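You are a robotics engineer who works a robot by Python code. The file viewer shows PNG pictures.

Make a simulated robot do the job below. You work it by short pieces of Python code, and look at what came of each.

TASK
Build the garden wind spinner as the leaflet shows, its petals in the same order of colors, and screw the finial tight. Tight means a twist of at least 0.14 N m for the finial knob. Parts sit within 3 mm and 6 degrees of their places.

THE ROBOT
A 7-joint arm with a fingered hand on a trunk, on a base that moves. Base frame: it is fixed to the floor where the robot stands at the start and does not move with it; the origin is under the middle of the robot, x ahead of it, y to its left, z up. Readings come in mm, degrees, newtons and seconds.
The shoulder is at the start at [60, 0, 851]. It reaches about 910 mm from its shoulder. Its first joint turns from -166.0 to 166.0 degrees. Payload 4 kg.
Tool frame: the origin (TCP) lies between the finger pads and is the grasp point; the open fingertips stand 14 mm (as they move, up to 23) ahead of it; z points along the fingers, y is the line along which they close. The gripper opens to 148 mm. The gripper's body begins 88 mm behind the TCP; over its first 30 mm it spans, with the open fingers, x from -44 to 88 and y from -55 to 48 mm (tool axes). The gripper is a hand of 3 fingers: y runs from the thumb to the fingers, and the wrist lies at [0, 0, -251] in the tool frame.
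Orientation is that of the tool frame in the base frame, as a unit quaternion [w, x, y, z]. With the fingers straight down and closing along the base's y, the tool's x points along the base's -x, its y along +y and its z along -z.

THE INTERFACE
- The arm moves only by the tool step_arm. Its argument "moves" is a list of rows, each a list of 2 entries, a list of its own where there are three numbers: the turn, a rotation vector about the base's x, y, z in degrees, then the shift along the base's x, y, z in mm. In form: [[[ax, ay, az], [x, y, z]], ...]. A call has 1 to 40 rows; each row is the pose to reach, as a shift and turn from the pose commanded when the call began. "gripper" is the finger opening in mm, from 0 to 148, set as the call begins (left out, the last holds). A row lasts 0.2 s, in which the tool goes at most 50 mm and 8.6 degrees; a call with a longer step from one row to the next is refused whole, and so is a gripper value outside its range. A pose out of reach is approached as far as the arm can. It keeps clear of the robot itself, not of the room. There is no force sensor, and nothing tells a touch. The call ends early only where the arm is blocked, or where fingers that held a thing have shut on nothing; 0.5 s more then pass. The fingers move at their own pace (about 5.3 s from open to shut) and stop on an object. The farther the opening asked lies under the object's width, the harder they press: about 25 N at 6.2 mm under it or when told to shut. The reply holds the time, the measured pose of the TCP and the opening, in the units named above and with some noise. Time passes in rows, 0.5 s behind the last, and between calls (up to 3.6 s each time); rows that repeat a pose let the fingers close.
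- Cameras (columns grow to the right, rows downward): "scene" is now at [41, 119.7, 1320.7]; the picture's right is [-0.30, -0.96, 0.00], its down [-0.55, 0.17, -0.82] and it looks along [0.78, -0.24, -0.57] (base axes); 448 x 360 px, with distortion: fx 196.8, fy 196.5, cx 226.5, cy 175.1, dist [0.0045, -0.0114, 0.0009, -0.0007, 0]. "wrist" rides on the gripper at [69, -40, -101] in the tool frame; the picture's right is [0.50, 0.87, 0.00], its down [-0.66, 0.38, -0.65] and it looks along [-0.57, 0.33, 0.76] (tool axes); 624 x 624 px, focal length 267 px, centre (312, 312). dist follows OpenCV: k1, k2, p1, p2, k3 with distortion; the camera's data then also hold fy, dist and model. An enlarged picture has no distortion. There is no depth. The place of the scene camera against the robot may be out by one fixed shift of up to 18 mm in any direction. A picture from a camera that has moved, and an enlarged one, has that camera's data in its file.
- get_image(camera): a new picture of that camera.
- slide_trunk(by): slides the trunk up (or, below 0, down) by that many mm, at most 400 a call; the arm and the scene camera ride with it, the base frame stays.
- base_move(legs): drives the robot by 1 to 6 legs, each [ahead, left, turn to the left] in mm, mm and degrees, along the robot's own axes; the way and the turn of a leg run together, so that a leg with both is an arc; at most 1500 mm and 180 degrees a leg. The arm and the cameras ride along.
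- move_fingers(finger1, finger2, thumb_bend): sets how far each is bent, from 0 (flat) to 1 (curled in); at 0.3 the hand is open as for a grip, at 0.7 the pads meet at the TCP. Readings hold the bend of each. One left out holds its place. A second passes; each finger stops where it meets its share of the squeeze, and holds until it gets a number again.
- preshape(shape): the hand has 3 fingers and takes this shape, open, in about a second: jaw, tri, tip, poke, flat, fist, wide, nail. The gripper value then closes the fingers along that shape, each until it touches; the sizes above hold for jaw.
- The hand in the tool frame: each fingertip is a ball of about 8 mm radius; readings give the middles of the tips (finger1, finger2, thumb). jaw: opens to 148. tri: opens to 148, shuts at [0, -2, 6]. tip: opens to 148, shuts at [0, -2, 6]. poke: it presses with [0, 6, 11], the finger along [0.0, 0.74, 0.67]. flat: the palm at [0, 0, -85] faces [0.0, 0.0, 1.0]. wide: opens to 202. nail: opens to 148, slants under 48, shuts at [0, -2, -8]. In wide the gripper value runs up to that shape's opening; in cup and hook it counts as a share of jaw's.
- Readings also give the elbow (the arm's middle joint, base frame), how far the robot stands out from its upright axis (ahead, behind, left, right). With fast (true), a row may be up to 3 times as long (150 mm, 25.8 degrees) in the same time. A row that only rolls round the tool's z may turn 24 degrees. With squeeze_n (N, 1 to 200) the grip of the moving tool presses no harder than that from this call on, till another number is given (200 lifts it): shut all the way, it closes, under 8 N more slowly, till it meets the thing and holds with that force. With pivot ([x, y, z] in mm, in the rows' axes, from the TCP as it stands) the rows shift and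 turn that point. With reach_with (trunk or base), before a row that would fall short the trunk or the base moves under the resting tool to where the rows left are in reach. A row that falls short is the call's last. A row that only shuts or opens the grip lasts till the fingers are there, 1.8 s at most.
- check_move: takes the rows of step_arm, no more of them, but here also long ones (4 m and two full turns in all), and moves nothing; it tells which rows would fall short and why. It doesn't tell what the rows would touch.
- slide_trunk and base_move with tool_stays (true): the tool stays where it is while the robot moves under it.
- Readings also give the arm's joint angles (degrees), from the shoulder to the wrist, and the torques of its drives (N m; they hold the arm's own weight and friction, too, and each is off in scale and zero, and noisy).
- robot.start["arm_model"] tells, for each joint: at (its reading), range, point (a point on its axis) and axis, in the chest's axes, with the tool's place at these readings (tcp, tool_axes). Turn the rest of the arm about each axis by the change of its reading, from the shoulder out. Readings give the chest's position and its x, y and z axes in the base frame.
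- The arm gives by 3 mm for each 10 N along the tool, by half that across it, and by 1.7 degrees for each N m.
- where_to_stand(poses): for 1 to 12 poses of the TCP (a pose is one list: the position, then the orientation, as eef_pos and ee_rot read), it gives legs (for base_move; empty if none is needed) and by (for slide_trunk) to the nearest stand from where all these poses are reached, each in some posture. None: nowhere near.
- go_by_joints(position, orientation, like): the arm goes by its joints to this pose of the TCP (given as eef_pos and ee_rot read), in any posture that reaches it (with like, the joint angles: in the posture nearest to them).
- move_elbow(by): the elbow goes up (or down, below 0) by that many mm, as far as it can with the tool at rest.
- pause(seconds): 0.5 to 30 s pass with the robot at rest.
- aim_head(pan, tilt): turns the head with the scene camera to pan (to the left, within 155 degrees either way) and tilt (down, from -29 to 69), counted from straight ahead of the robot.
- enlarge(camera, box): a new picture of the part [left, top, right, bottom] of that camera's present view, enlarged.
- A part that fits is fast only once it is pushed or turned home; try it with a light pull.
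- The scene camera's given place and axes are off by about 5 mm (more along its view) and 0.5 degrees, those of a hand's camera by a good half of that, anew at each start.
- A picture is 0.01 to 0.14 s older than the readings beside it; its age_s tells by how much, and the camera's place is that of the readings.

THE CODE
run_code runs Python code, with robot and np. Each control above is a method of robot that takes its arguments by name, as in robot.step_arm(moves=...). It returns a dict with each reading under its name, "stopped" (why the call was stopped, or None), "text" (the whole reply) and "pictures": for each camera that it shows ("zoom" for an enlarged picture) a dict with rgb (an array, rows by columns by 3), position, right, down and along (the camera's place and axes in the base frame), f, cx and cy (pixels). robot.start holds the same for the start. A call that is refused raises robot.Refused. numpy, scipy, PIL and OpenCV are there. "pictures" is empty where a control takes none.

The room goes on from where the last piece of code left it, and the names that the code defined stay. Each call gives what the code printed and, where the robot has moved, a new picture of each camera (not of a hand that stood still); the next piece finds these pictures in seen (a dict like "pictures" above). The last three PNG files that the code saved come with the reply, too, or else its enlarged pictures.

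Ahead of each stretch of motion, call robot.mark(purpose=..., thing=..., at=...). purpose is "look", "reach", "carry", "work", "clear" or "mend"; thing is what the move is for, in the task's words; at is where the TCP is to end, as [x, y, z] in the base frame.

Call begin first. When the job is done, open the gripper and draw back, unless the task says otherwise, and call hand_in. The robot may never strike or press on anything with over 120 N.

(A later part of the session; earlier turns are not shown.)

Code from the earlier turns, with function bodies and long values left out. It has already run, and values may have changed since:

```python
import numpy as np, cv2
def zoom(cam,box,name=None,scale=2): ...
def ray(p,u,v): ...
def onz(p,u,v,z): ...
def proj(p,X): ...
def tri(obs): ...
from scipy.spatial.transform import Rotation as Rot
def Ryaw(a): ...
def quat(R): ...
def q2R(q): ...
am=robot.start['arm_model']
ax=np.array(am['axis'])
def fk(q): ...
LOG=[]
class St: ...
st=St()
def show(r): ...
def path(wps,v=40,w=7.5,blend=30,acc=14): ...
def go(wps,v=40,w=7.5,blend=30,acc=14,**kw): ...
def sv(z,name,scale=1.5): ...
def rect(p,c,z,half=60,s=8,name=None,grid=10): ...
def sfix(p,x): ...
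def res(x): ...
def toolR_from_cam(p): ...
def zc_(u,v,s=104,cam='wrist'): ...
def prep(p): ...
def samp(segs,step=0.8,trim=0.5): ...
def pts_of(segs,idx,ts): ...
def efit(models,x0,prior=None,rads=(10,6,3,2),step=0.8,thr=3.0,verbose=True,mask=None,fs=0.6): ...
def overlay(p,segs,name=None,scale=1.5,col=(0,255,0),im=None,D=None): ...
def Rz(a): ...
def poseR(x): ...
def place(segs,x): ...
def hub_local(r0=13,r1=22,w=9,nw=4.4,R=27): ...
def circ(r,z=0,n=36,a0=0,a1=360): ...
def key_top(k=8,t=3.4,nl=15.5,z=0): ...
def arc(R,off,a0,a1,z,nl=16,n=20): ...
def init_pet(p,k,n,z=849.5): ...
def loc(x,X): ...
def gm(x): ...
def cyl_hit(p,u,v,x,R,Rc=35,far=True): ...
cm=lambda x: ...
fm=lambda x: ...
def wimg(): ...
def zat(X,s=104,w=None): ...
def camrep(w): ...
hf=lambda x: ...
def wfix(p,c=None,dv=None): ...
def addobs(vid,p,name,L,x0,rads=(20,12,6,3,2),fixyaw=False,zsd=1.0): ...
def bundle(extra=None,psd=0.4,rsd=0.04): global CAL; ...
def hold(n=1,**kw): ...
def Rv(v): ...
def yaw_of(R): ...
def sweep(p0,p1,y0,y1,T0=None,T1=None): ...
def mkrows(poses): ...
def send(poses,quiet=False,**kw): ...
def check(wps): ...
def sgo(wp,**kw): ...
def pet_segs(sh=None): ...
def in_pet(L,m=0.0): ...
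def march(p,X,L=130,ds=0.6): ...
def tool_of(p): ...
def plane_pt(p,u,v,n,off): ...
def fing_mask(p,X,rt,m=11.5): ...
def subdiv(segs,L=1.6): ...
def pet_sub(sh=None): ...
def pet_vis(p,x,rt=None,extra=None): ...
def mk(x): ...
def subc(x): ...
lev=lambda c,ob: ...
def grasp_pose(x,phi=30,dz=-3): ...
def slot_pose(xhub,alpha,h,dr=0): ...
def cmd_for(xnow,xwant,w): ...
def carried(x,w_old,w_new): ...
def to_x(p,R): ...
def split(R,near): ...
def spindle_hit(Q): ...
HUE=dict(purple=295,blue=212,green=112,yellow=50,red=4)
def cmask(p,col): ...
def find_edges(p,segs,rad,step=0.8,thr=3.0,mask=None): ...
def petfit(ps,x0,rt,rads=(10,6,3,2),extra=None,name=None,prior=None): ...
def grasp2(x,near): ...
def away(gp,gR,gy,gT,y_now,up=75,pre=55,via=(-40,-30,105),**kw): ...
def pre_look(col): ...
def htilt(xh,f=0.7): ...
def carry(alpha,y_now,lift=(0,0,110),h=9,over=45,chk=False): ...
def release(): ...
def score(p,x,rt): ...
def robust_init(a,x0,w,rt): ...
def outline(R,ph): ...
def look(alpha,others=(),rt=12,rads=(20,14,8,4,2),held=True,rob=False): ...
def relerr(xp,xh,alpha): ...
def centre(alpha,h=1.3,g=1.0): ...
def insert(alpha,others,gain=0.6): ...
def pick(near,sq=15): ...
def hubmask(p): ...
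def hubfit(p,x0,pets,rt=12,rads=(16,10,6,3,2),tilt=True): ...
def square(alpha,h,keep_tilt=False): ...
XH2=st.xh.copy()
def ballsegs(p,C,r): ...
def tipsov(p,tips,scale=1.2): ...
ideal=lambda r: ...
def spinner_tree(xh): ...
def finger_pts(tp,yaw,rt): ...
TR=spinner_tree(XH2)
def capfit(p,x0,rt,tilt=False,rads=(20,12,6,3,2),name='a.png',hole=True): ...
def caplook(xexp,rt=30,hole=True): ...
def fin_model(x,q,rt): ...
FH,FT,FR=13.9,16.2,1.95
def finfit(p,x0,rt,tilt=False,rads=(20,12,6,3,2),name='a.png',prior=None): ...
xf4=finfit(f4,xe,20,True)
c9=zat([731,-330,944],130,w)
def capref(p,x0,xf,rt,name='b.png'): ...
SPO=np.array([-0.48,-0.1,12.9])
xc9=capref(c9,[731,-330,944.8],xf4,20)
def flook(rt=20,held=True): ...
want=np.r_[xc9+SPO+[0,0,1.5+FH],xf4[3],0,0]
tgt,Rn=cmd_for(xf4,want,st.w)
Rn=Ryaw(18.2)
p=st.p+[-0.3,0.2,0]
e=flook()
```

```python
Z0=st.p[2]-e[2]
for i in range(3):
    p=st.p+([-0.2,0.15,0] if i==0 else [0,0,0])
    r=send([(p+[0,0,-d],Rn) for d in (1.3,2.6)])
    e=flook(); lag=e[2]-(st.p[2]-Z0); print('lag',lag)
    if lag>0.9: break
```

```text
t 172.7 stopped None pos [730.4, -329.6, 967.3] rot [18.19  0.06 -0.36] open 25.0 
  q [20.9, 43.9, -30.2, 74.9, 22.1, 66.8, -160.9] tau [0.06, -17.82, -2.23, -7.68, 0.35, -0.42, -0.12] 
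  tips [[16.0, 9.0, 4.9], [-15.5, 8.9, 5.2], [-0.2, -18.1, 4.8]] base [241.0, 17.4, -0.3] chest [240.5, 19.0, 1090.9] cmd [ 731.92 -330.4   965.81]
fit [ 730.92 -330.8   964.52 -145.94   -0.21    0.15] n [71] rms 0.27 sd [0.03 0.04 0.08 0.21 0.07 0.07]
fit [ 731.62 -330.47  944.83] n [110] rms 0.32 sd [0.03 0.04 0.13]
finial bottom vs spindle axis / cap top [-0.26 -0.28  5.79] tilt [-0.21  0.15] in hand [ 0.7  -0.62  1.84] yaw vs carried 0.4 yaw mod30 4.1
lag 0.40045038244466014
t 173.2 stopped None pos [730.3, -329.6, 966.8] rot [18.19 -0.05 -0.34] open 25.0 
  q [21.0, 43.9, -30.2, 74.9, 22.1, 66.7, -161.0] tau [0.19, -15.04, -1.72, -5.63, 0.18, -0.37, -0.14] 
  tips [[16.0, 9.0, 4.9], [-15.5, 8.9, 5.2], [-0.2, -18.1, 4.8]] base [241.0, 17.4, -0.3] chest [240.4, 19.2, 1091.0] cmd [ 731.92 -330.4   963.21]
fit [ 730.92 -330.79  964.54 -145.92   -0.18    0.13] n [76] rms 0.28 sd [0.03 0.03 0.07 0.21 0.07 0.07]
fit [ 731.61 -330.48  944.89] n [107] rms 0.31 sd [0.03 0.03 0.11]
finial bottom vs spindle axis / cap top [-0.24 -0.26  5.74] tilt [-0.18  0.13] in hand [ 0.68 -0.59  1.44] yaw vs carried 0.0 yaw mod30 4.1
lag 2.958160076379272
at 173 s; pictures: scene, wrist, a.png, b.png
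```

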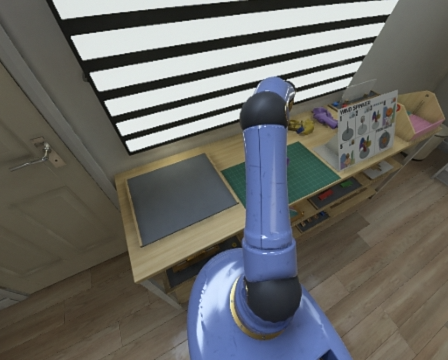

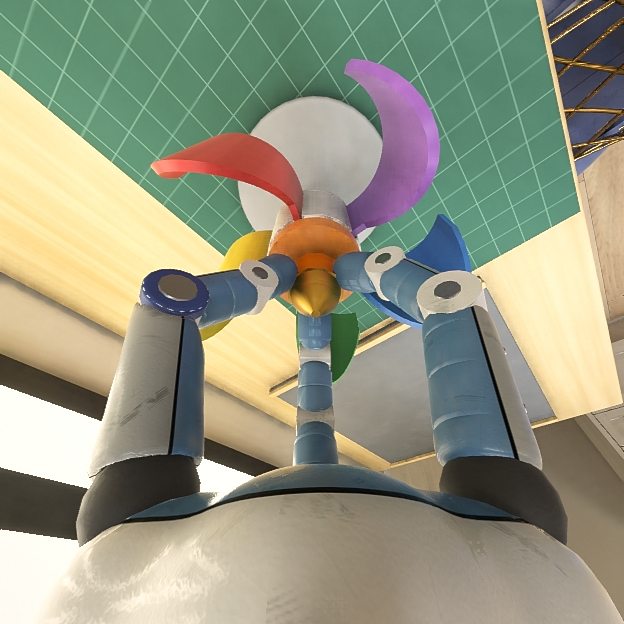

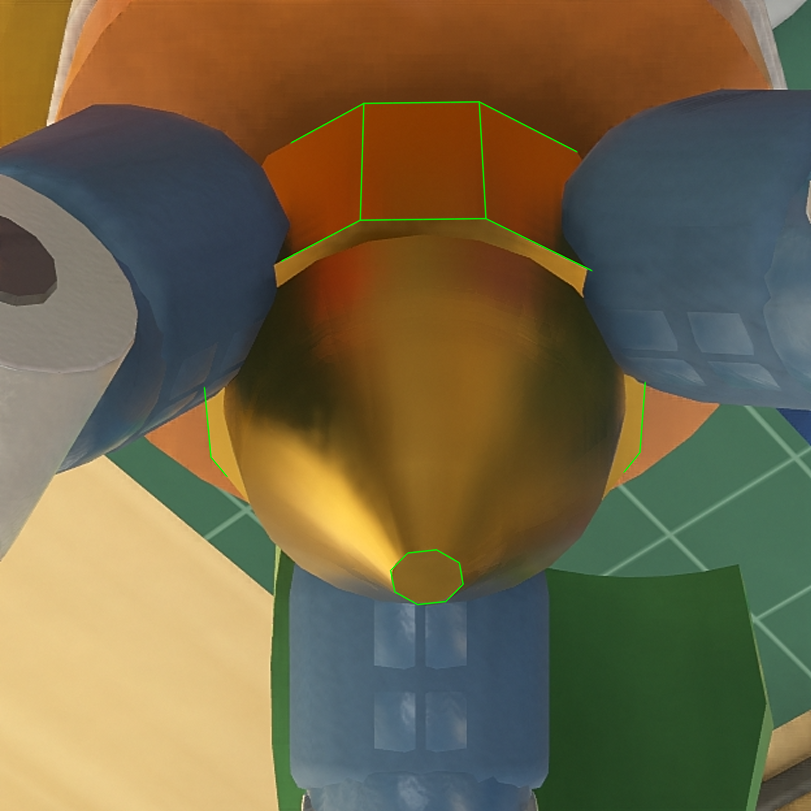

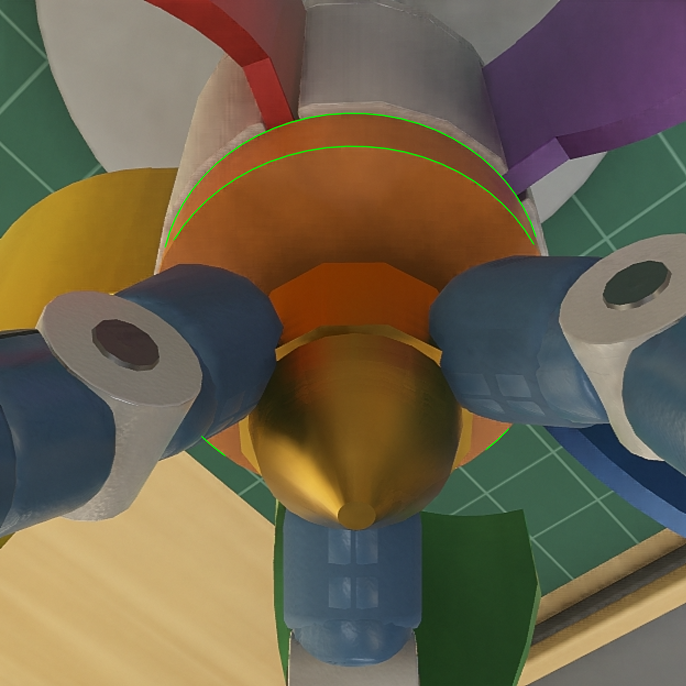

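```python
st.yaw=18.2; st.off=np.array([0.68,-0.59,0]); st.ax=(st.p+st.R@st.off+[-0.2,0.1,0])
def turn(dyaw,dz,rate=16,quiet=False,**kw):
    n=max(int(np.ceil(abs(dyaw)/rate)),1); f=np.arange(1,n+1)/n
    if n>=4:
        n+=1; sp=np.ones(n); sp[0]=sp[-1]=0.5; f=np.cumsum(sp)/sp.sum()
    z0=st.p[2]; ps=[]
    for s in f:
        R=Ryaw(st.yaw+dyaw*s); p=st.ax-R@st.off; p[2]=z0+dz*s; ps.append((p,R))
    r=send(ps,quiet=True,**kw); st.yaw+=dyaw
    if not quiet: print('yaw cmd %.1f meas %.2f'%(st.yaw,st.yaw+((yaw_of(q2R(r['ee_rot']))-st.yaw+180)%360-180)),'pos',r['eef_pos'],'cmd',st.p,'tau',r['joint torques'],'q7',r['joint angles'][6],'open',r['opening'],r['fingertips'])
    return r
try: r=turn(-90,0.3)
except robot.Refused as ex:
    print('refused',ex); r=turn(-90,0.3,rate=8.4)
e=flook(); print('lag',e[2]-(st.p[2]-Z0))
```

```text
yaw cmd -71.8 meas -71.61 pos [730.8, -330.7, 965.7] cmd [ 732.04 -331.53  963.51] tau [-1.1, -15.98, -3.23, -4.61, 0.12, 0.83, -0.02] q7 -79.8 open 25.4 [[16.3, 7.3, 4.6], [-16.0, 8.3, 4.4], [-0.6, -18.4, 5.4]]
fit [ 732.03 -329.96  964.13  125.09    0.21    0.21] n [78] rms 0.30 sd [0.03 0.03 0.07 0.19 0.07 0.08]
fit [ 732.8  -330.18  944.59] n [112] rms 0.31 sd [0.03 0.03 0.1 ]
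finial bottom vs spindle axis / cap top [-0.34  0.37  5.64] tilt [0.21 0.21] in hand [ 0.49 -1.15  1.43] yaw vs carried 0.9 yaw mod30 5.1
lag 2.5507718291999026
at 175 s; pictures: scene, wrist, a.png, b.png
```

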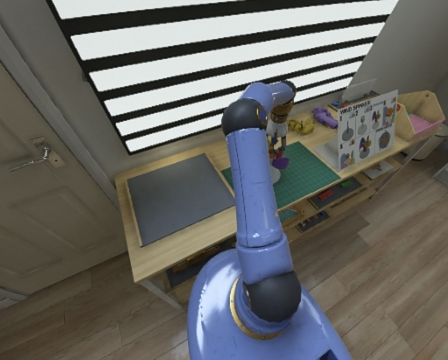

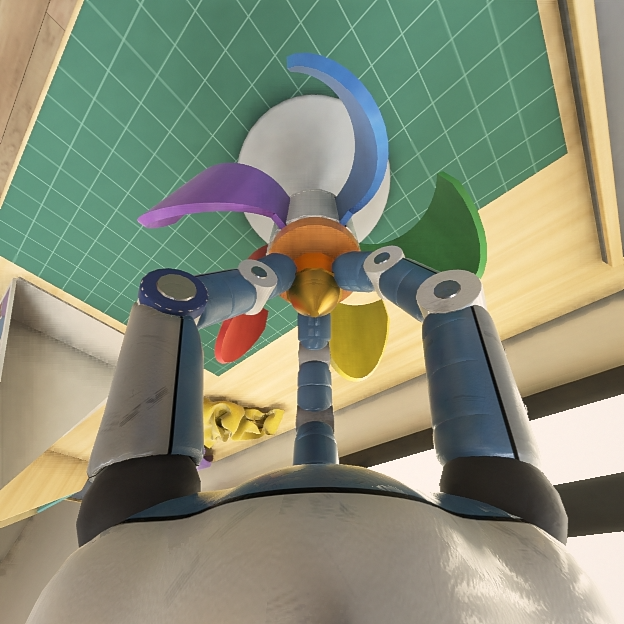

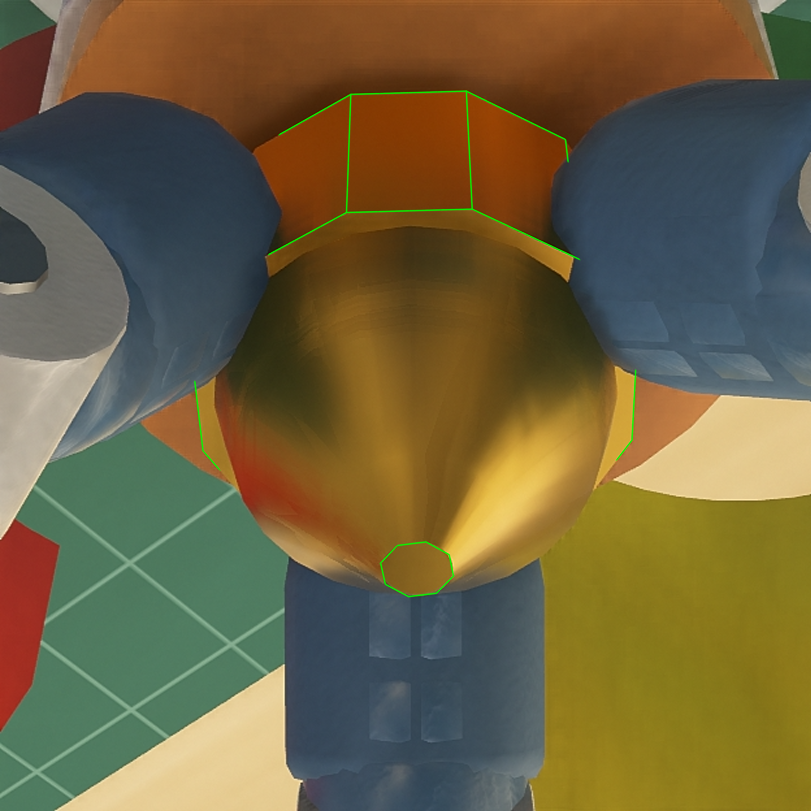

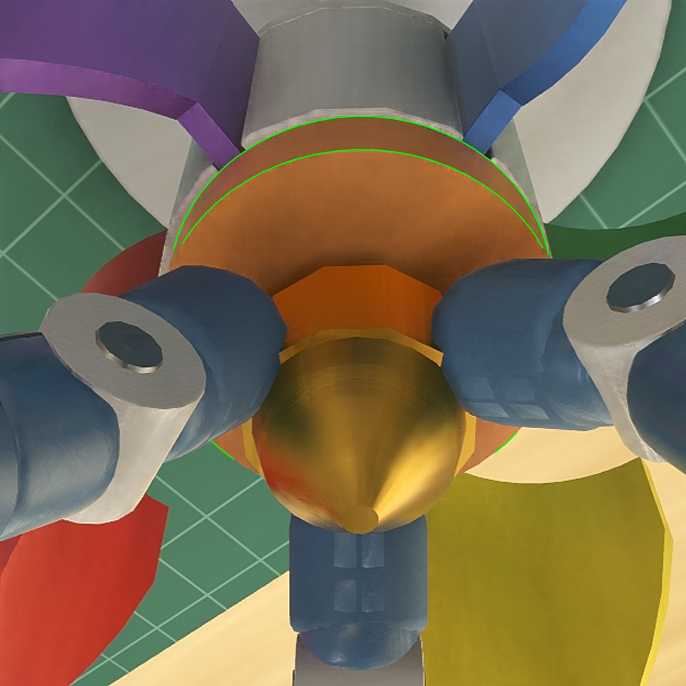

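```python
def axes_of(q):
    T=np.eye(3); o=[]
    for i in range(7):
        a=ax[i]/np.linalg.norm(ax[i]); o.append(T@a); T=T@Rot.from_rotvec(a*np.radians(q[i]-am['at'][i])).as_matrix()
    return np.array(o)
def side_force(r):
    A=axes_of(r['joint angles'])[4:]; t=np.array(r['joint torques'])[4:]-[0.09,0.0,-0.075]
    M=np.linalg.solve(A,t); return np.array([-M[1],M[0],0])/0.257
F=side_force(r); print(F); st.ax-=F*0.15
for dy,dz in ((-105,0),(-110,-0.2)):
    r=turn(dy,dz,rate=20); F=side_force(r); print('F',F); st.ax-=F*0.12
    e=flook(); print('lag',e[2]-(st.p[2]-Z0))
print(r['text'])
```

```text
[-1.5   2.86  0.  ]
yaw cmd -176.8 meas -176.91 pos [728.6, -332.1, 965.2] cmd [ 730.84 -332.13  963.51] tau [-1.84, -16.42, -4.17, -4.6, 0.72, 0.44, -0.06] q7 16.9 open 26.1 [[16.0, 8.6, 5.0], [-16.0, 8.3, 4.4], [0.0, -18.3, 4.5]]
F [1.75 2.46 0.  ]
fit [ 730.87 -330.81  965.18   19.86    0.08   -0.24] n [78] rms 0.34 sd [0.04 0.03 0.09 0.24 0.09 0.08]
fit [ 732.94 -329.8   942.13] n [53] rms 0.52 sd [0.12 0.11 0.44]
finial bottom vs spindle axis / cap top [-1.53 -0.89  9.15] tilt [ 0.08 -0.24] in hand [ 0.51 -1.01  1.15] yaw vs carried 0.0 yaw mod30 19.9
lag 6.060701867856096
yaw cmd -286.8 meas -286.99 pos [729.7, -328.8, 965.5] cmd [ 730.91 -330.97  963.31] tau [0.49, -16.75, -6.26, -3.99, 0.51, -0.91, -0.04] q7 122.2 open 26.1 [[16.0, 8.6, 5.0], [-16.0, 8.3, 4.4], [0.0, -18.3, 4.5]]
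F [ 2.51 -2.98  0.  ]
fit [ 729.64 -331.01  964.22  -89.42   -0.2    -0.09] n [74] rms 0.25 sd [0.01 0.04 0.07 0.21 0.07 0.07]
fit [ 730.45 -331.5   947.85] n [92] rms 0.51 sd [0.06 0.13 0.36]
finial bottom vs spindle axis / cap top [-0.31  0.55  2.46] tilt [-0.2  -0.09] in hand [ 0.67 -0.63  1.2 ] yaw vs carried 0.6 yaw mod30 0.6
lag -0.4227643096361362
t: 178.8
eef_pos: [729.7, -328.8, 965.5]
ee_rot: [0.002, -0.595, 0.804, 0.001]
opening: 26.1
shape: jaw
bend: [0.65, 0.65, 0.63]
fingertips: [[16.0, 8.6, 5.0], [-16.0, 8.3, 4.4], [0.0, -18.3, 4.5]]
joint angles: [1.9, 67.5, -80.8, 75.0, 66.1, 87.6, 122.2]
joint torques: [0.49, -16.75, -6.26, -3.99, 0.51, -0.91, -0.04]
elbow: [612.2, -29.1, 1214.6]
joints allow a turn about the tool's z of: [50.0, -360.0]
trunk travel left (down, up): [-526.0, 64.0]
robot x, y, heading: [241.0, 17.4, -0.3]
stands out: [555.0, 334.0, 304.0, 454.0]
chest position: [240.7, 19.6, 1091.9]
chest axes: [[1.0, -0.0013, 0.0003], [0.0013, 1.0, -0.0003], [-0.0003, 0.0003, 1.0]]
head pan, tilt: [-27.9, 50.1]
at 179 s; pictures: scene, wrist, a.png, b.png
```

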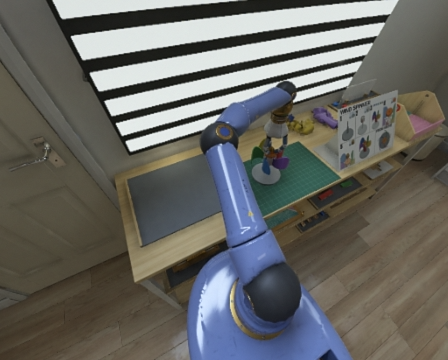

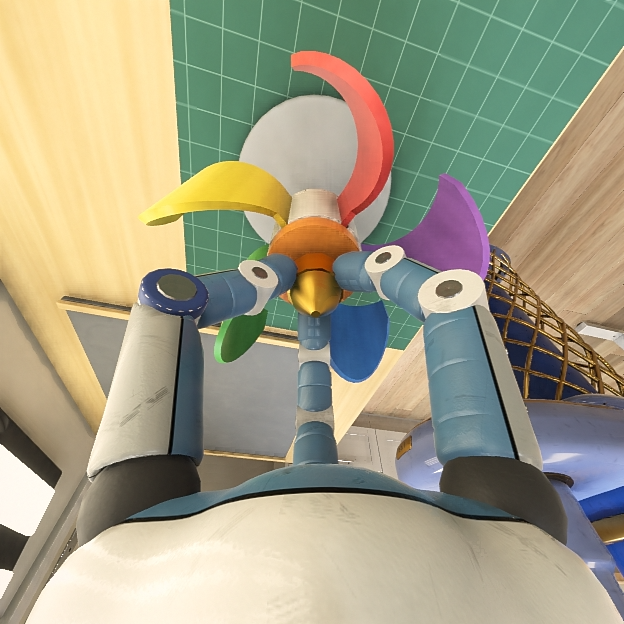

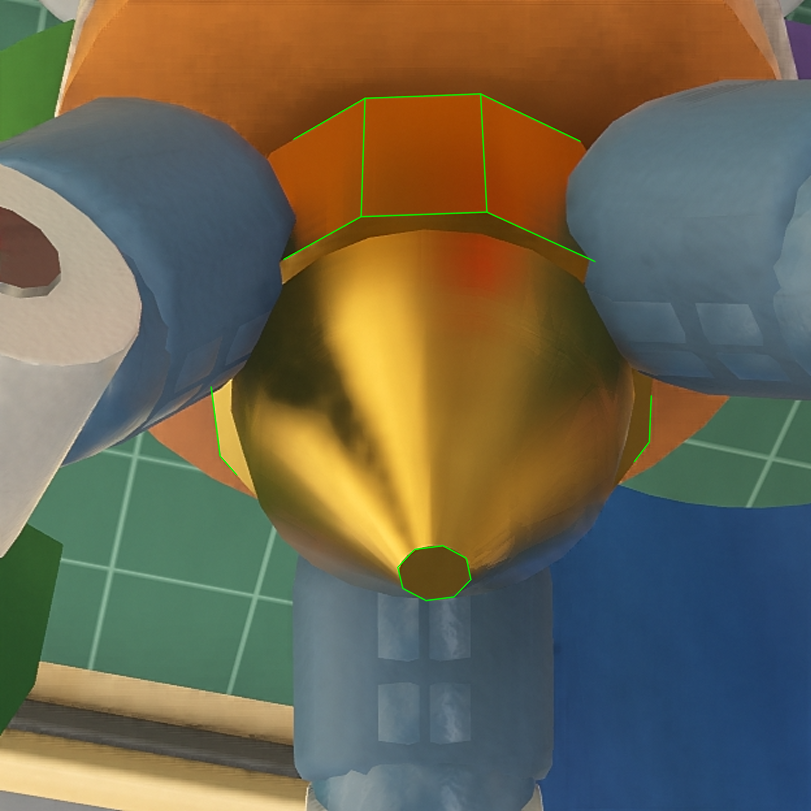

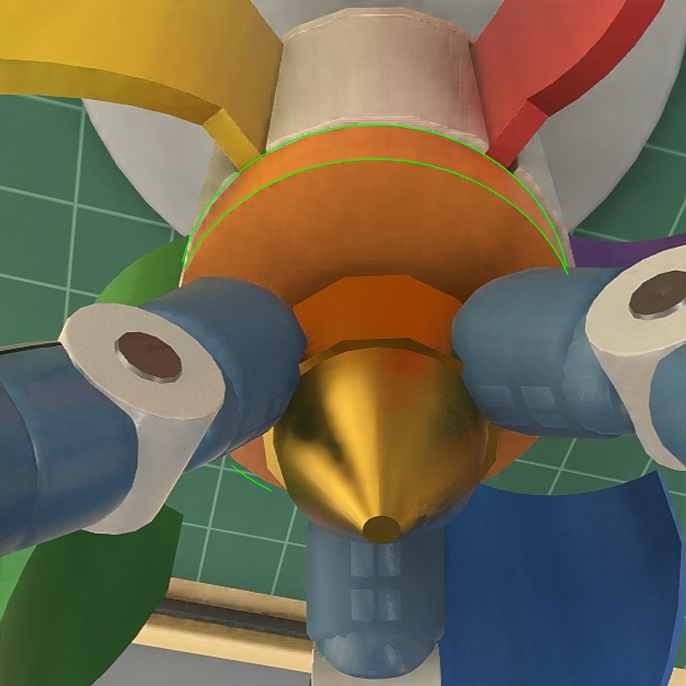

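```python
HUE['cap']=24
def capref(p,x0,xf,rt,name='b.png'):
    q=wfix(p); L=np.vstack([circ(25.95,0,72),circ(25.95,-10,72)]); best=None
    hsv=cv2.cvtColor(cv2.GaussianBlur(p['rgb'],(0,0),1.0),cv2.COLOR_RGB2HSV).astype(float)
    m=((np.abs(hsv[...,0]*2-24)<13)&(hsv[...,1]>100)).astype(np.uint8); q['cm']=cv2.dilate(m,np.ones((7,7),np.uint8)).astype(float)
    for dz in (0,1.5,-1.5):
        x=np.r_[xf[:2]-SPO[:2],944.7+dz]
        X=place(L,[*x,0]).mean(1); Q=march(q,X,120,0.8)
        v=fing_mask(q,X,rt,8.8)&~((np.hypot(Q[...,0]-xf[0],Q[...,1]-xf[1])<14.2)&(Q[...,2]<xf[2]+6)&(Q[...,2]>xf[2]-14.5)).any(1)
        v&=~((np.hypot(Q[...,0]-x[0],Q[...,1]-x[1])<25.9)&(Q[...,2]<x[2]-0.1)).any(1)
        x=efit([(q,lambda x:place(L[v],[*x,0]))],x,rads=(10,6,3,2),verbose=False); n=len(find_edges(q,place(L[v],[*x,0]),1.25)[0])
        if best is None or n>best[0]: best=(n,x,v)
    n,x,v=best; print('cap',x,n); overlay(q,place(L[v],[*x,0]),name,1.1); return x
st.xc=capref(st.fp[1],st.xc,st.xf,20); print(st.xf[:3]-st.xc-[0,0,FH])
zs=zoom('scene',[232,122,307,182],'a.png',2.5)
```

```text
cap [ 729.99 -330.6   945.44] 115
[-0.35 -0.41  4.87]
at 179 s; pictures: b.png, a.png
```

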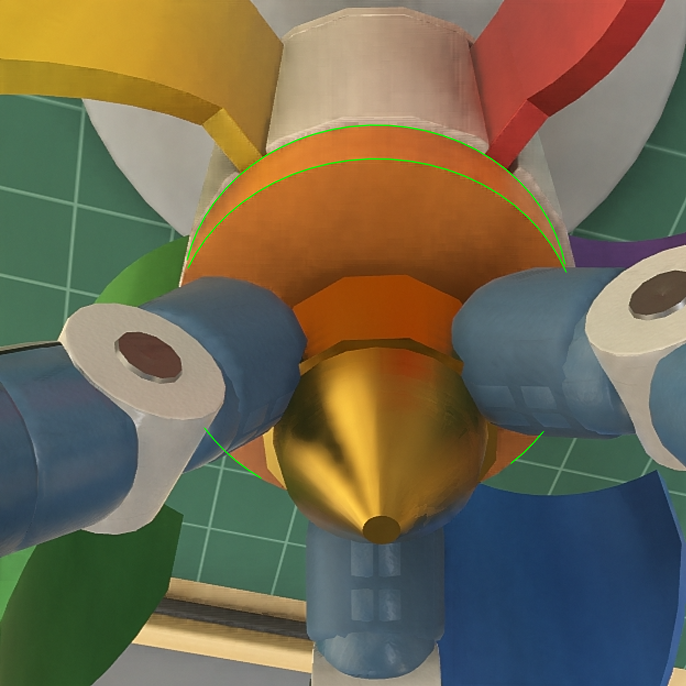

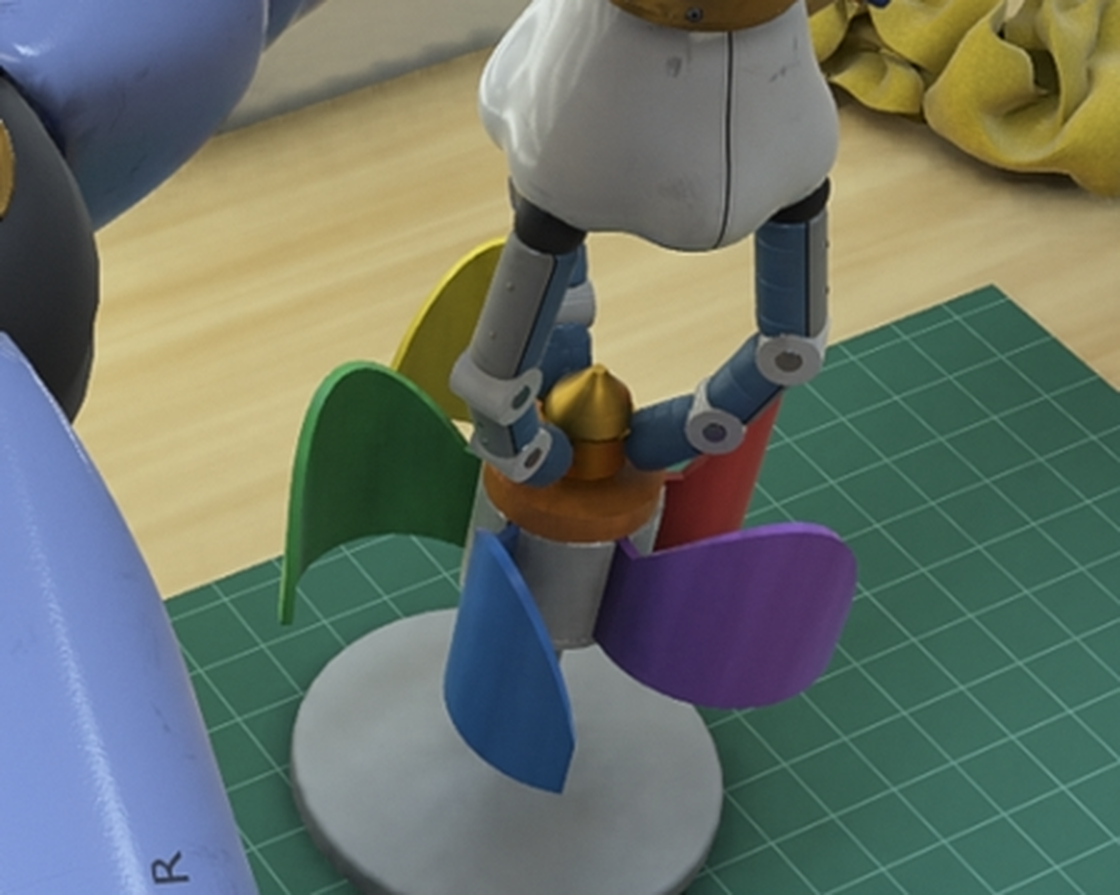

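```python
print([round(min(TR.query(finger_pts(XH2[:3]+[0,0,10+16.3],y,rt))[0].min()-9 for y in range(0,24,2)),1) for rt in (20,25,27)])
st.ax=np.array([731.3,-331.3,0]); st.off=np.array([0.75,-0.8,0]); st.gap=4.87
def pose_at(yaw,z):
    R=Ryaw(yaw); p=st.ax-R@st.off; p[2]=z; return (p,R)
def ramp(d,rate):
    n=max(int(np.ceil(abs(d)/rate)),1)
    if n<4: return np.arange(1,n+1)/n
    sp=np.ones(n+1); sp[0]=sp[-1]=0.5; return np.cumsum(sp)/sp.sum()
def rep(r): print('yaw cmd %.1f meas %.2f'%(st.yaw,st.yaw+((yaw_of(q2R(r['ee_rot']))-st.yaw+180)%360-180)),'z',r['eef_pos'][2],'cmd',st.p,'tau',r['joint torques'],'q7',r['joint angles'][6],'open',r['opening'],'F',side_force(r)[:2])
def rewind(ymax=22):
    y1=(st.xf[3]+15)%30; y1=y1+30*np.floor((ymax-y1)/30); z=Z0+st.gap+0.7
    ps=[pose_at(st.yaw,z-0.7),pose_at(st.yaw,z-0.4),pose_at(st.yaw,z)]+[pose_at(st.yaw+(y1-st.yaw)*s,z) for s in ramp(y1-st.yaw,22)]
    r=send(ps,quiet=True,gripper=36); st.yaw=y1; rep(r); return r
def stroke(d,sq=8,rate=21,close=True):
    z=Z0+st.gap-0.2
    ps=([pose_at(st.yaw,z+0.9),pose_at(st.yaw,z+0.9),pose_at(st.yaw,z+0.7),pose_at(st.yaw,z+0.3)] if close else [])+[pose_at(st.yaw-d*s,z-d*s/360) for s in ramp(d,rate)]
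    r=send(ps,quiet=True,**(dict(gripper=18,squeeze_n=sq) if close else {})); st.yaw-=d; st.gap-=d/360; rep(r); return r
robot.mark(purpose='work',thing='finial',at=[731,-331,961])
rewind(); e=flook(26,held=False)
stroke(st.yaw+312); e=flook(); print(st.gap)
```

```text
[np.float64(12.9), np.float64(11.0), np.float64(9.5)]
yaw cmd 15.6 meas 15.98 z 966.6 cmd [ 731.81 -330.33  965.99] tau [0.34, -17.8, -2.75, -7.57, 0.05, 0.09, -0.04] q7 -159.0 open 35.8 F [-0.39  0.14]
fit [ 729.54 -330.17  962.74  -89.48   -0.25    0.08] n [135] rms 0.28 sd [0.02 0.03 0.06 0.15 0.06 0.06]
cap [ 730.21 -329.92  944.03] 118
finial bottom vs spindle axis / cap top [-0.21 -0.21  4.8 ] tilt [-0.25  0.08] in hand [ 0.94 -1.38  2.89] yaw vs carried -0.1 yaw mod30 0.5
yaw cmd -312.0 meas -312.10 z 965.8 cmd [ 731.21 -330.21  964.18] tau [-0.8, -17.51, -6.42, -3.34, 0.2, 0.76, -0.06] q7 146.8 open 25.0 F [-0.35  2.97]
fit [ 729.63 -330.2   963.25  -56.13   -0.18    0.03] n [76] rms 0.25 sd [0.01 0.04 0.08 0.21 0.07 0.07]
cap [ 730.14 -329.84  945.47] 117
finial bottom vs spindle axis / cap top [-0.03 -0.3   3.88] tilt [-0.18  0.03] in hand [0.21 0.   1.71] yaw vs carried 1.3 yaw mod30 3.9
3.960043060267459
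at 188 s; pictures: scene, wrist, a.png, b.png
```

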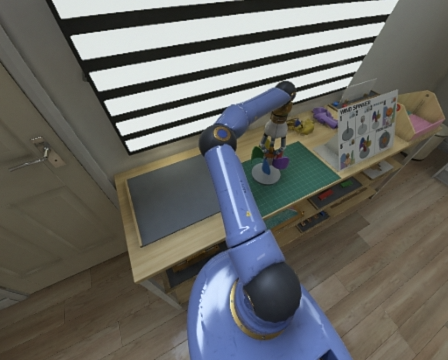

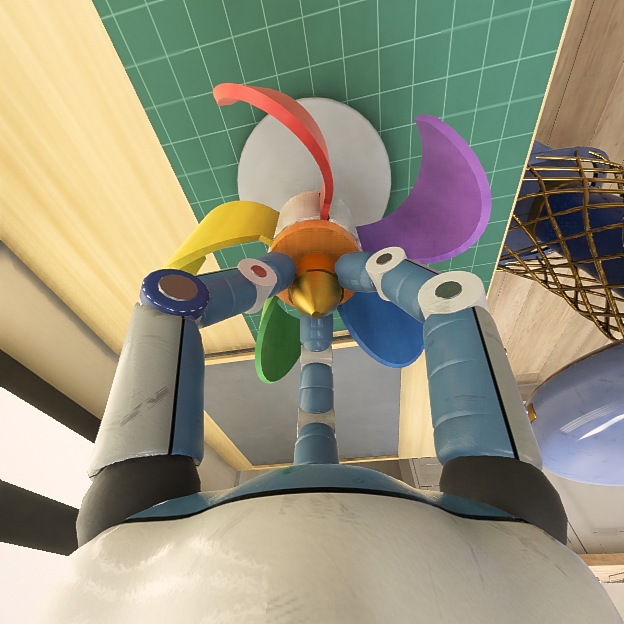

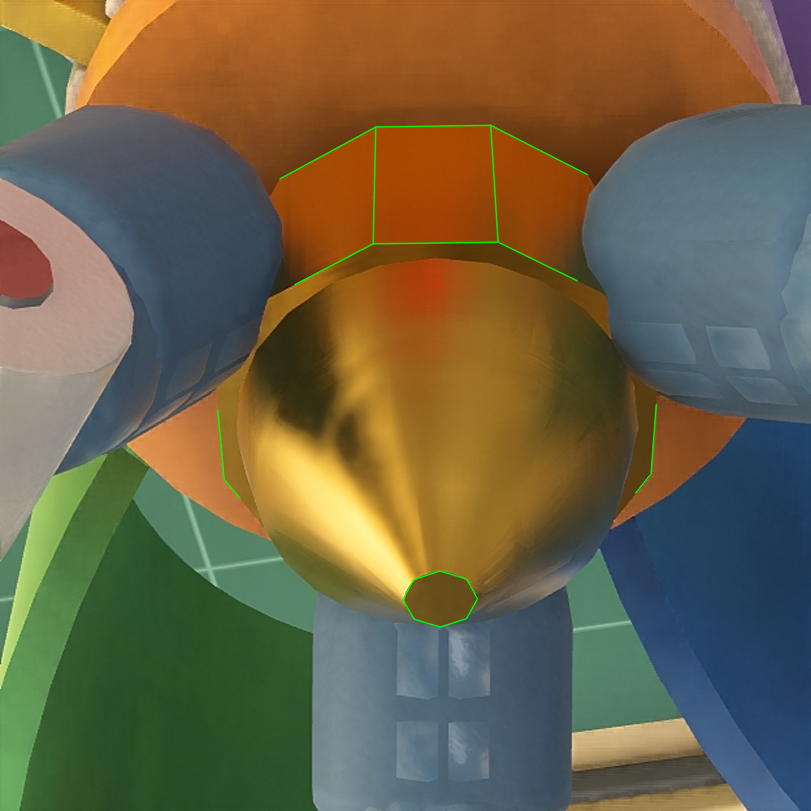

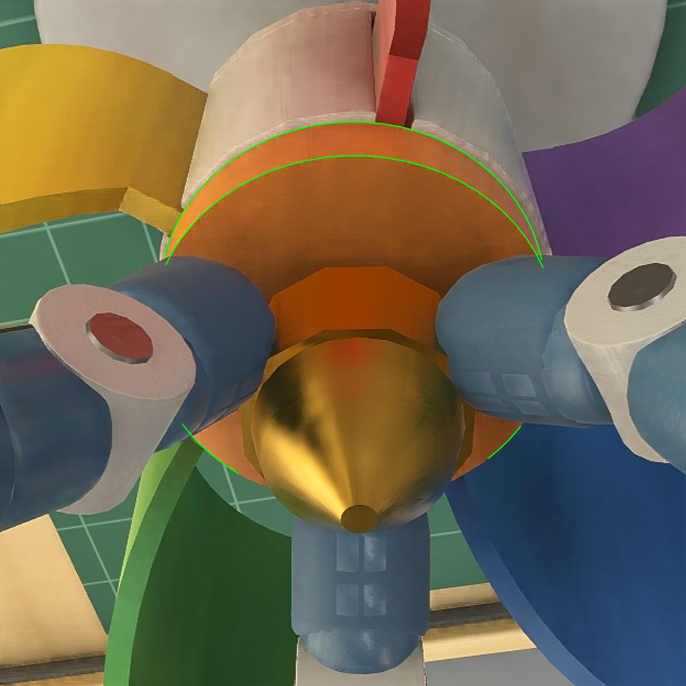

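```python
st.off=np.array([0.3,-0.2,0]); st.gap=3.9
for i in range(2):
    rewind(); e=flook(26,held=False)
    r=stroke(st.yaw+312); e=flook(); print('expected gap',st.gap)
    if r['joint torques'][6]>0.03 or abs(e[2]-st.gap)>0.35: break
```

```text
yaw cmd 18.9 meas 19.00 z 966.1 cmd [ 731.52 -331.01  965.02] tau [0.24, -18.43, -2.8, -6.97, 0.08, -0.09, -0.06] q7 -162.5 open 36.6 F [ 0.16 -0.32]
fit [ 730.45 -329.61  961.17  -55.93   -0.21    0.12] n [144] rms 0.27 sd [0.02 0.03 0.06 0.15 0.06 0.05]
cap [ 731.09 -329.35  943.37] 118
finial bottom vs spindle axis / cap top [-0.2  -0.21  3.9 ] tilt [-0.21  0.12] in hand [ 0.26 -0.71  2.25] yaw vs carried 0.2 yaw mod30 4.1
yaw cmd -312.0 meas -312.20 z 962.9 cmd [ 731.35 -330.94  963.2 ] tau [0.28, -18.02, -6.62, -3.52, 0.32, -0.16, -0.08] q7 146.5 open 25.9 F [ 1.02 -0.38]
fit [ 729.47 -330.01  962.12  -25.17   -0.18    0.08] n [78] rms 0.28 sd [0.01 0.05 0.08 0.19 0.07 0.07]
cap [ 729.99 -329.68  945.29] 119
finial bottom vs spindle axis / cap top [-0.06 -0.27  2.93] tilt [-0.18  0.08] in hand [ 0.13 -0.69  1.5 ] yaw vs carried 2.2 yaw mod30 4.8
expected gap 2.9809235292850738
yaw cmd 19.8 meas 20.15 z 966.4 cmd [ 731.51 -331.01  964.1 ] tau [0.36, -18.32, -2.7, -6.74, 0.04, -0.1, -0.05] q7 -163.7 open 37.7 F [ 0.03 -0.46]
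fit [ 728.93 -329.94  961.29  -24.89   -0.12    0.12] n [147] rms 0.28 sd [0.02 0.03 0.06 0.15 0.06 0.05]
cap [ 729.54 -329.67  944.53] 119
finial bottom vs spindle axis / cap top [-0.15 -0.2   2.85] tilt [-0.12  0.12] in hand [ 0.49 -0.06  2.9 ] yaw vs carried 0.3 yaw mod30 5.1
yaw cmd -312.0 meas -311.84 z 964.1 cmd [ 731.35 -330.94  962.28] tau [-0.63, -18.23, -6.32, -3.61, 0.25, 0.14, -0.07] q7 146.6 open 25.2 F [0.46 0.68]
fit [ 729.55 -330.94  959.91    7.46   -0.31   -0.08] n [78] rms 0.25 sd [0.01 0.04 0.07 0.21 0.07 0.07]
cap [ 730.1  -330.61  943.97] 115
finial bottom vs spindle axis / cap top [-0.06 -0.31  2.04] tilt [-0.31 -0.08] in hand [-0.15 -0.45  1.8 ] yaw vs carried 4.5 yaw mod30 7.5
expected gap 2.059186555321518
at 209 s; pictures: scene, wrist, a.png, b.png
```

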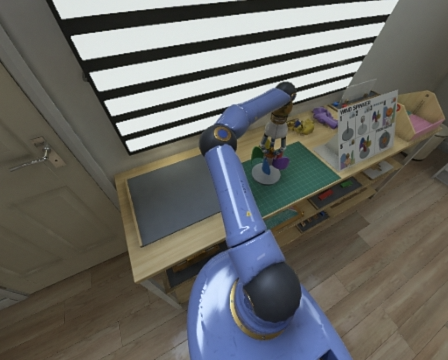

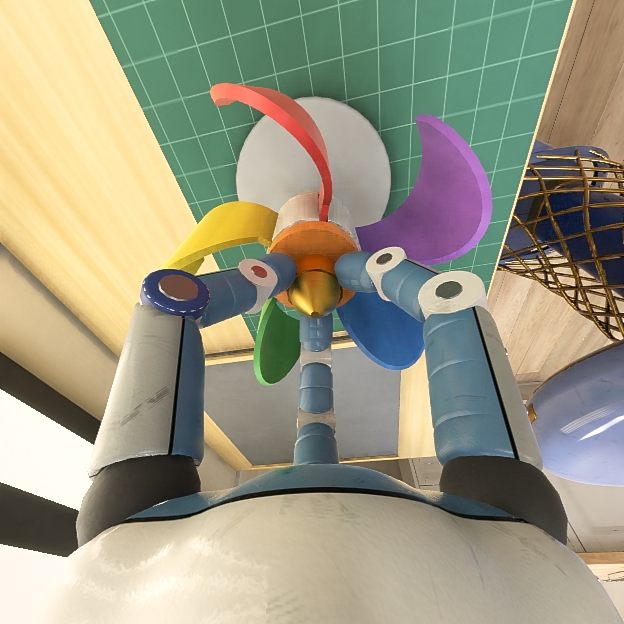

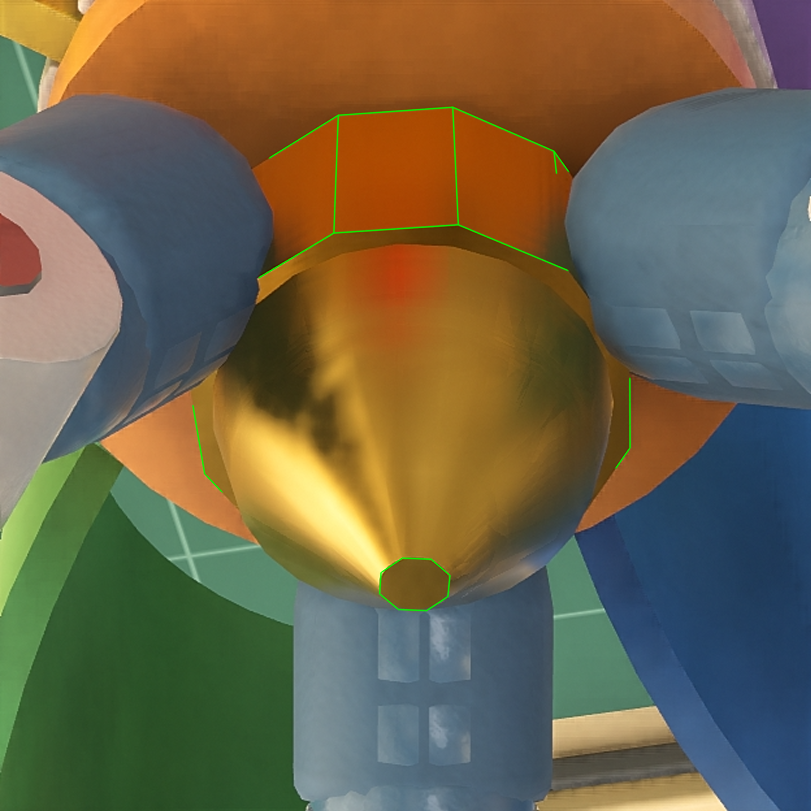

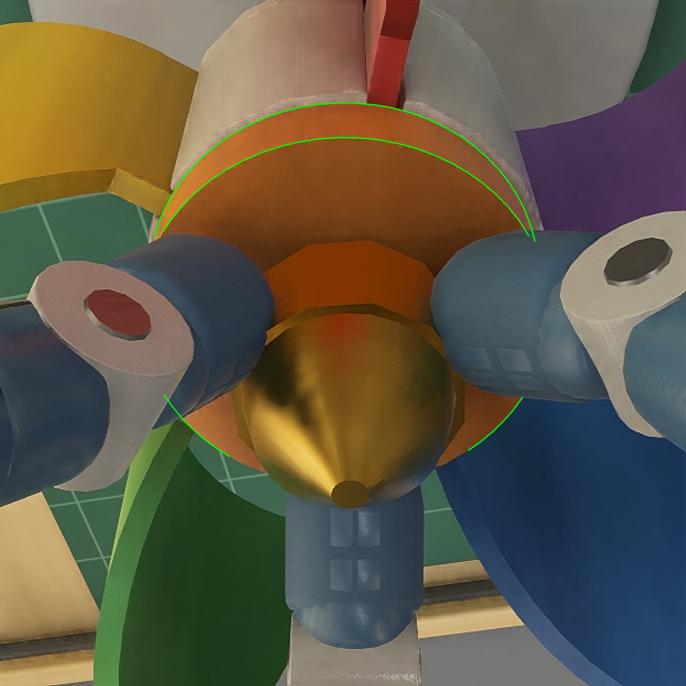

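```python
import io,contextlib
def qlook(rt=20,held=True):
    xo,wo=st.xf.copy(),st.w
    with contextlib.redirect_stdout(io.StringIO()): e=flook(rt,held)
    xe=carried(xo,wo,st.w); slip=(st.xf[3]-xe[3]+15)%30-15
    print('   gap %.2f slip %.1f yaw30 %.1f inhand'%(e[2],slip,st.xf[3]%30),(st.xf[:3]-st.tp)@tool_of(wfix(st.w))[1]); return e,slip
def careful(seg=55):
    first=True
    while st.yaw>-311:
        d=min(seg,st.yaw+312); 
        if st.yaw+312-d<15: d=st.yaw+312
        r=stroke(d,close=first); e,slip=qlook()
        if r['joint torques'][6]>0.02 or abs(slip)>(6 if first else 3): return True
        first=False
    return False
st.gap=2.04
rewind(23); qlook(26,False)
r=stroke(165); e,slip=qlook()
done=r['joint torques'][6]>0.02 or abs(slip)>7
while not done and st.yaw>-311:
    r=stroke(min(57,st.yaw+312),close=False); e,slip=qlook(); done=r['joint torques'][6]>0.02 or abs(slip)>3
print(done,st.gap)
```

```text
yaw cmd 22.5 meas 22.49 z 964.1 cmd [ 731.5  -331.    963.16] tau [-0.56, -17.63, -3.1, -7.06, 0.14, -0.07, -0.05] q7 -166.7 open 36.6 F [ 0.3  -0.12]
   gap 0.21 slip -4.6 yaw30 7.4 inhand [-3.89  2.05 11.28]
yaw cmd -142.5 meas -142.44 z 962.8 cmd [ 731.18 -331.64  961.81] tau [0.53, -17.11, -5.09, -4.48, -0.16, 0.68, 0.03] q7 -15.5 open 25.6 F [-2.01  2.04]
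   gap -17.81 slip -2.9 yaw30 19.4 inhand [-5.15  1.93 10.95]
True 1.5816666666666668
at 218 s; pictures: scene, wrist, a.png, b.png
```

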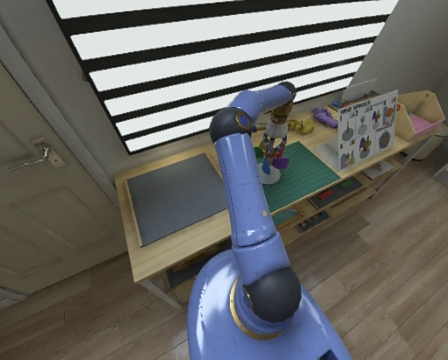

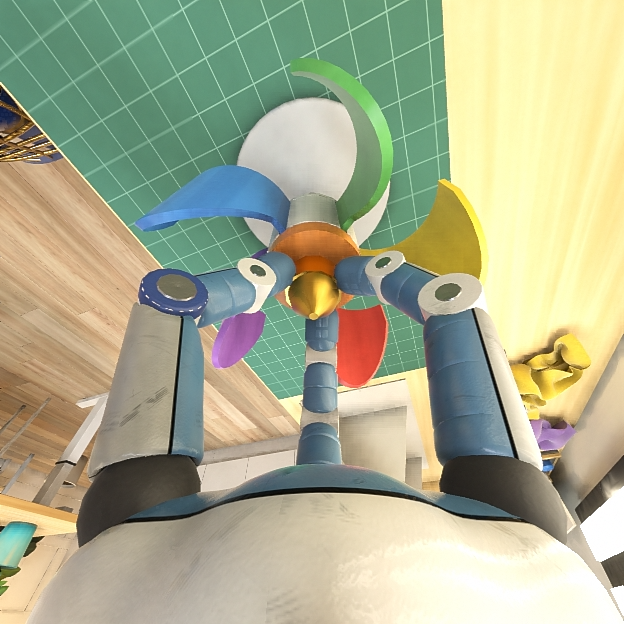

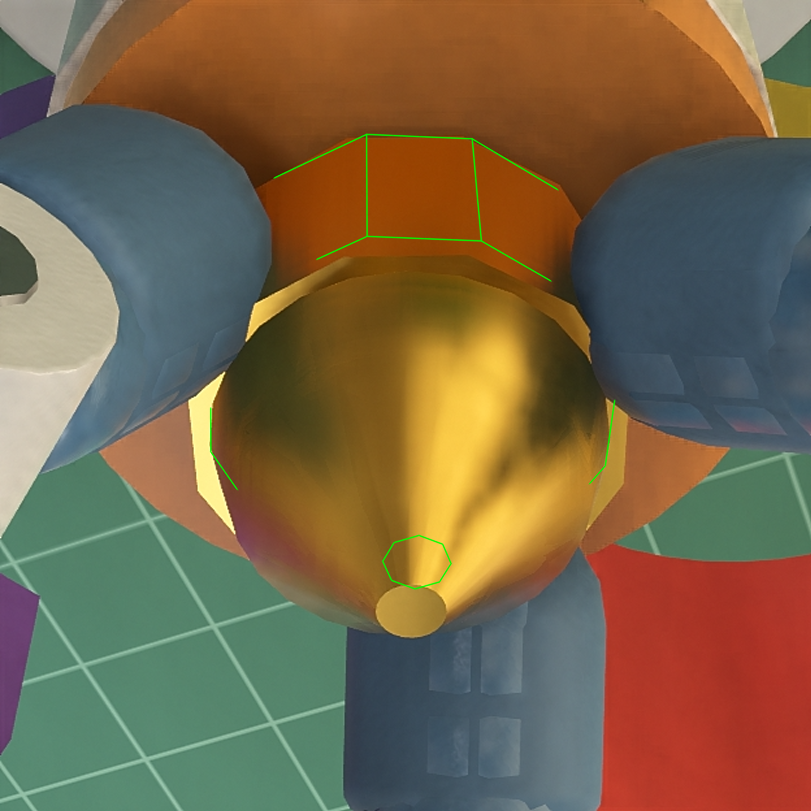

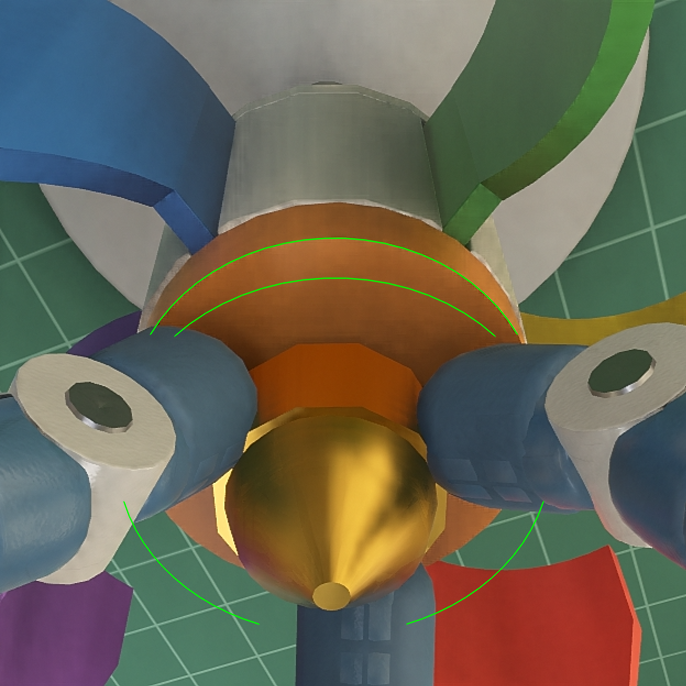

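```python
def fin_robust(f,w,rt):
    q=wfix(f); tp,Rt=tool_of(wfix(w)); best=None
    for dx,dy in ((0,0),(1.2,0),(-1.2,0),(0,1.2),(0,-1.2)):
        for dyaw in (0,10,20):
            x=np.r_[tp+Rt@[0.2+dx,-0.4+dy,2.0],yaw_of(Rt)+15+dyaw,0,0]; L=fin_model(x,q,rt); x0=x.copy()
            x[:4]=efit([(q,lambda y:place(L,y))],x[:4],rads=(14,8,4,2),verbose=False,prior=lambda y:[(y[2]-x0[2])*1.0])
            L=fin_model(x,q,rt); n=len(find_edges(q,place(L,x),1.5)[0])
            if best is None or n>best[0]: best=(n,x)
        if best[0]>60: break
    with contextlib.redirect_stdout(io.StringIO()): x=finfit(f,best[1],rt,True,rads=(3,2))
    return x,best[0]
def qlook(rt=20):
    w=wimg(); f=zc_(315,285,104); c=zc_(315,262,165); xf,n=fin_robust(f,w,rt)
    with contextlib.redirect_stdout(io.StringIO()): xc=capref(c,st.xc,xf,rt)
    tp,Rt=tool_of(wfix(w)); gap=xf[2]-FH-xc[2]; rel=(xf[3]-yaw_of(Rt))%30-15
    print('   n',n,'gap %.2f'%gap,'finial yaw30 %.1f'%(xf[3]%30),'rel to hand %.1f'%rel,'tilt',xf[4:],'inhand',(xf[:3]-tp)@Rt,'cap',xc)
    st.w,st.xf,st.xc,st.tp=w,xf,xc,tp; return gap,rel
qlook(); print(st.r['fingertips'])
print([ (l[2]['joint torques'][6]) for l in LOG[-16:]])
```

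```text
n 76 gap 1.86 finial yaw30 23.6 rel to hand 1.0 tilt [ 0.15 -0.03] inhand [-0.99 -0.73  1.46] cap [ 730.59 -330.4   945.49]
[[15.4, 10.8, 4.7], [-13.8, 11.9, 4.2], [-0.8, -20.2, 5.1]]
[-0.08, -0.09, -0.06, -0.12, -0.14, -0.02, -0.06, -0.04, -0.04, -0.06, -0.06, -0.08, -0.05, -0.07, -0.05, 0.03]
at 218 s; pictures: a.png, b.png
```

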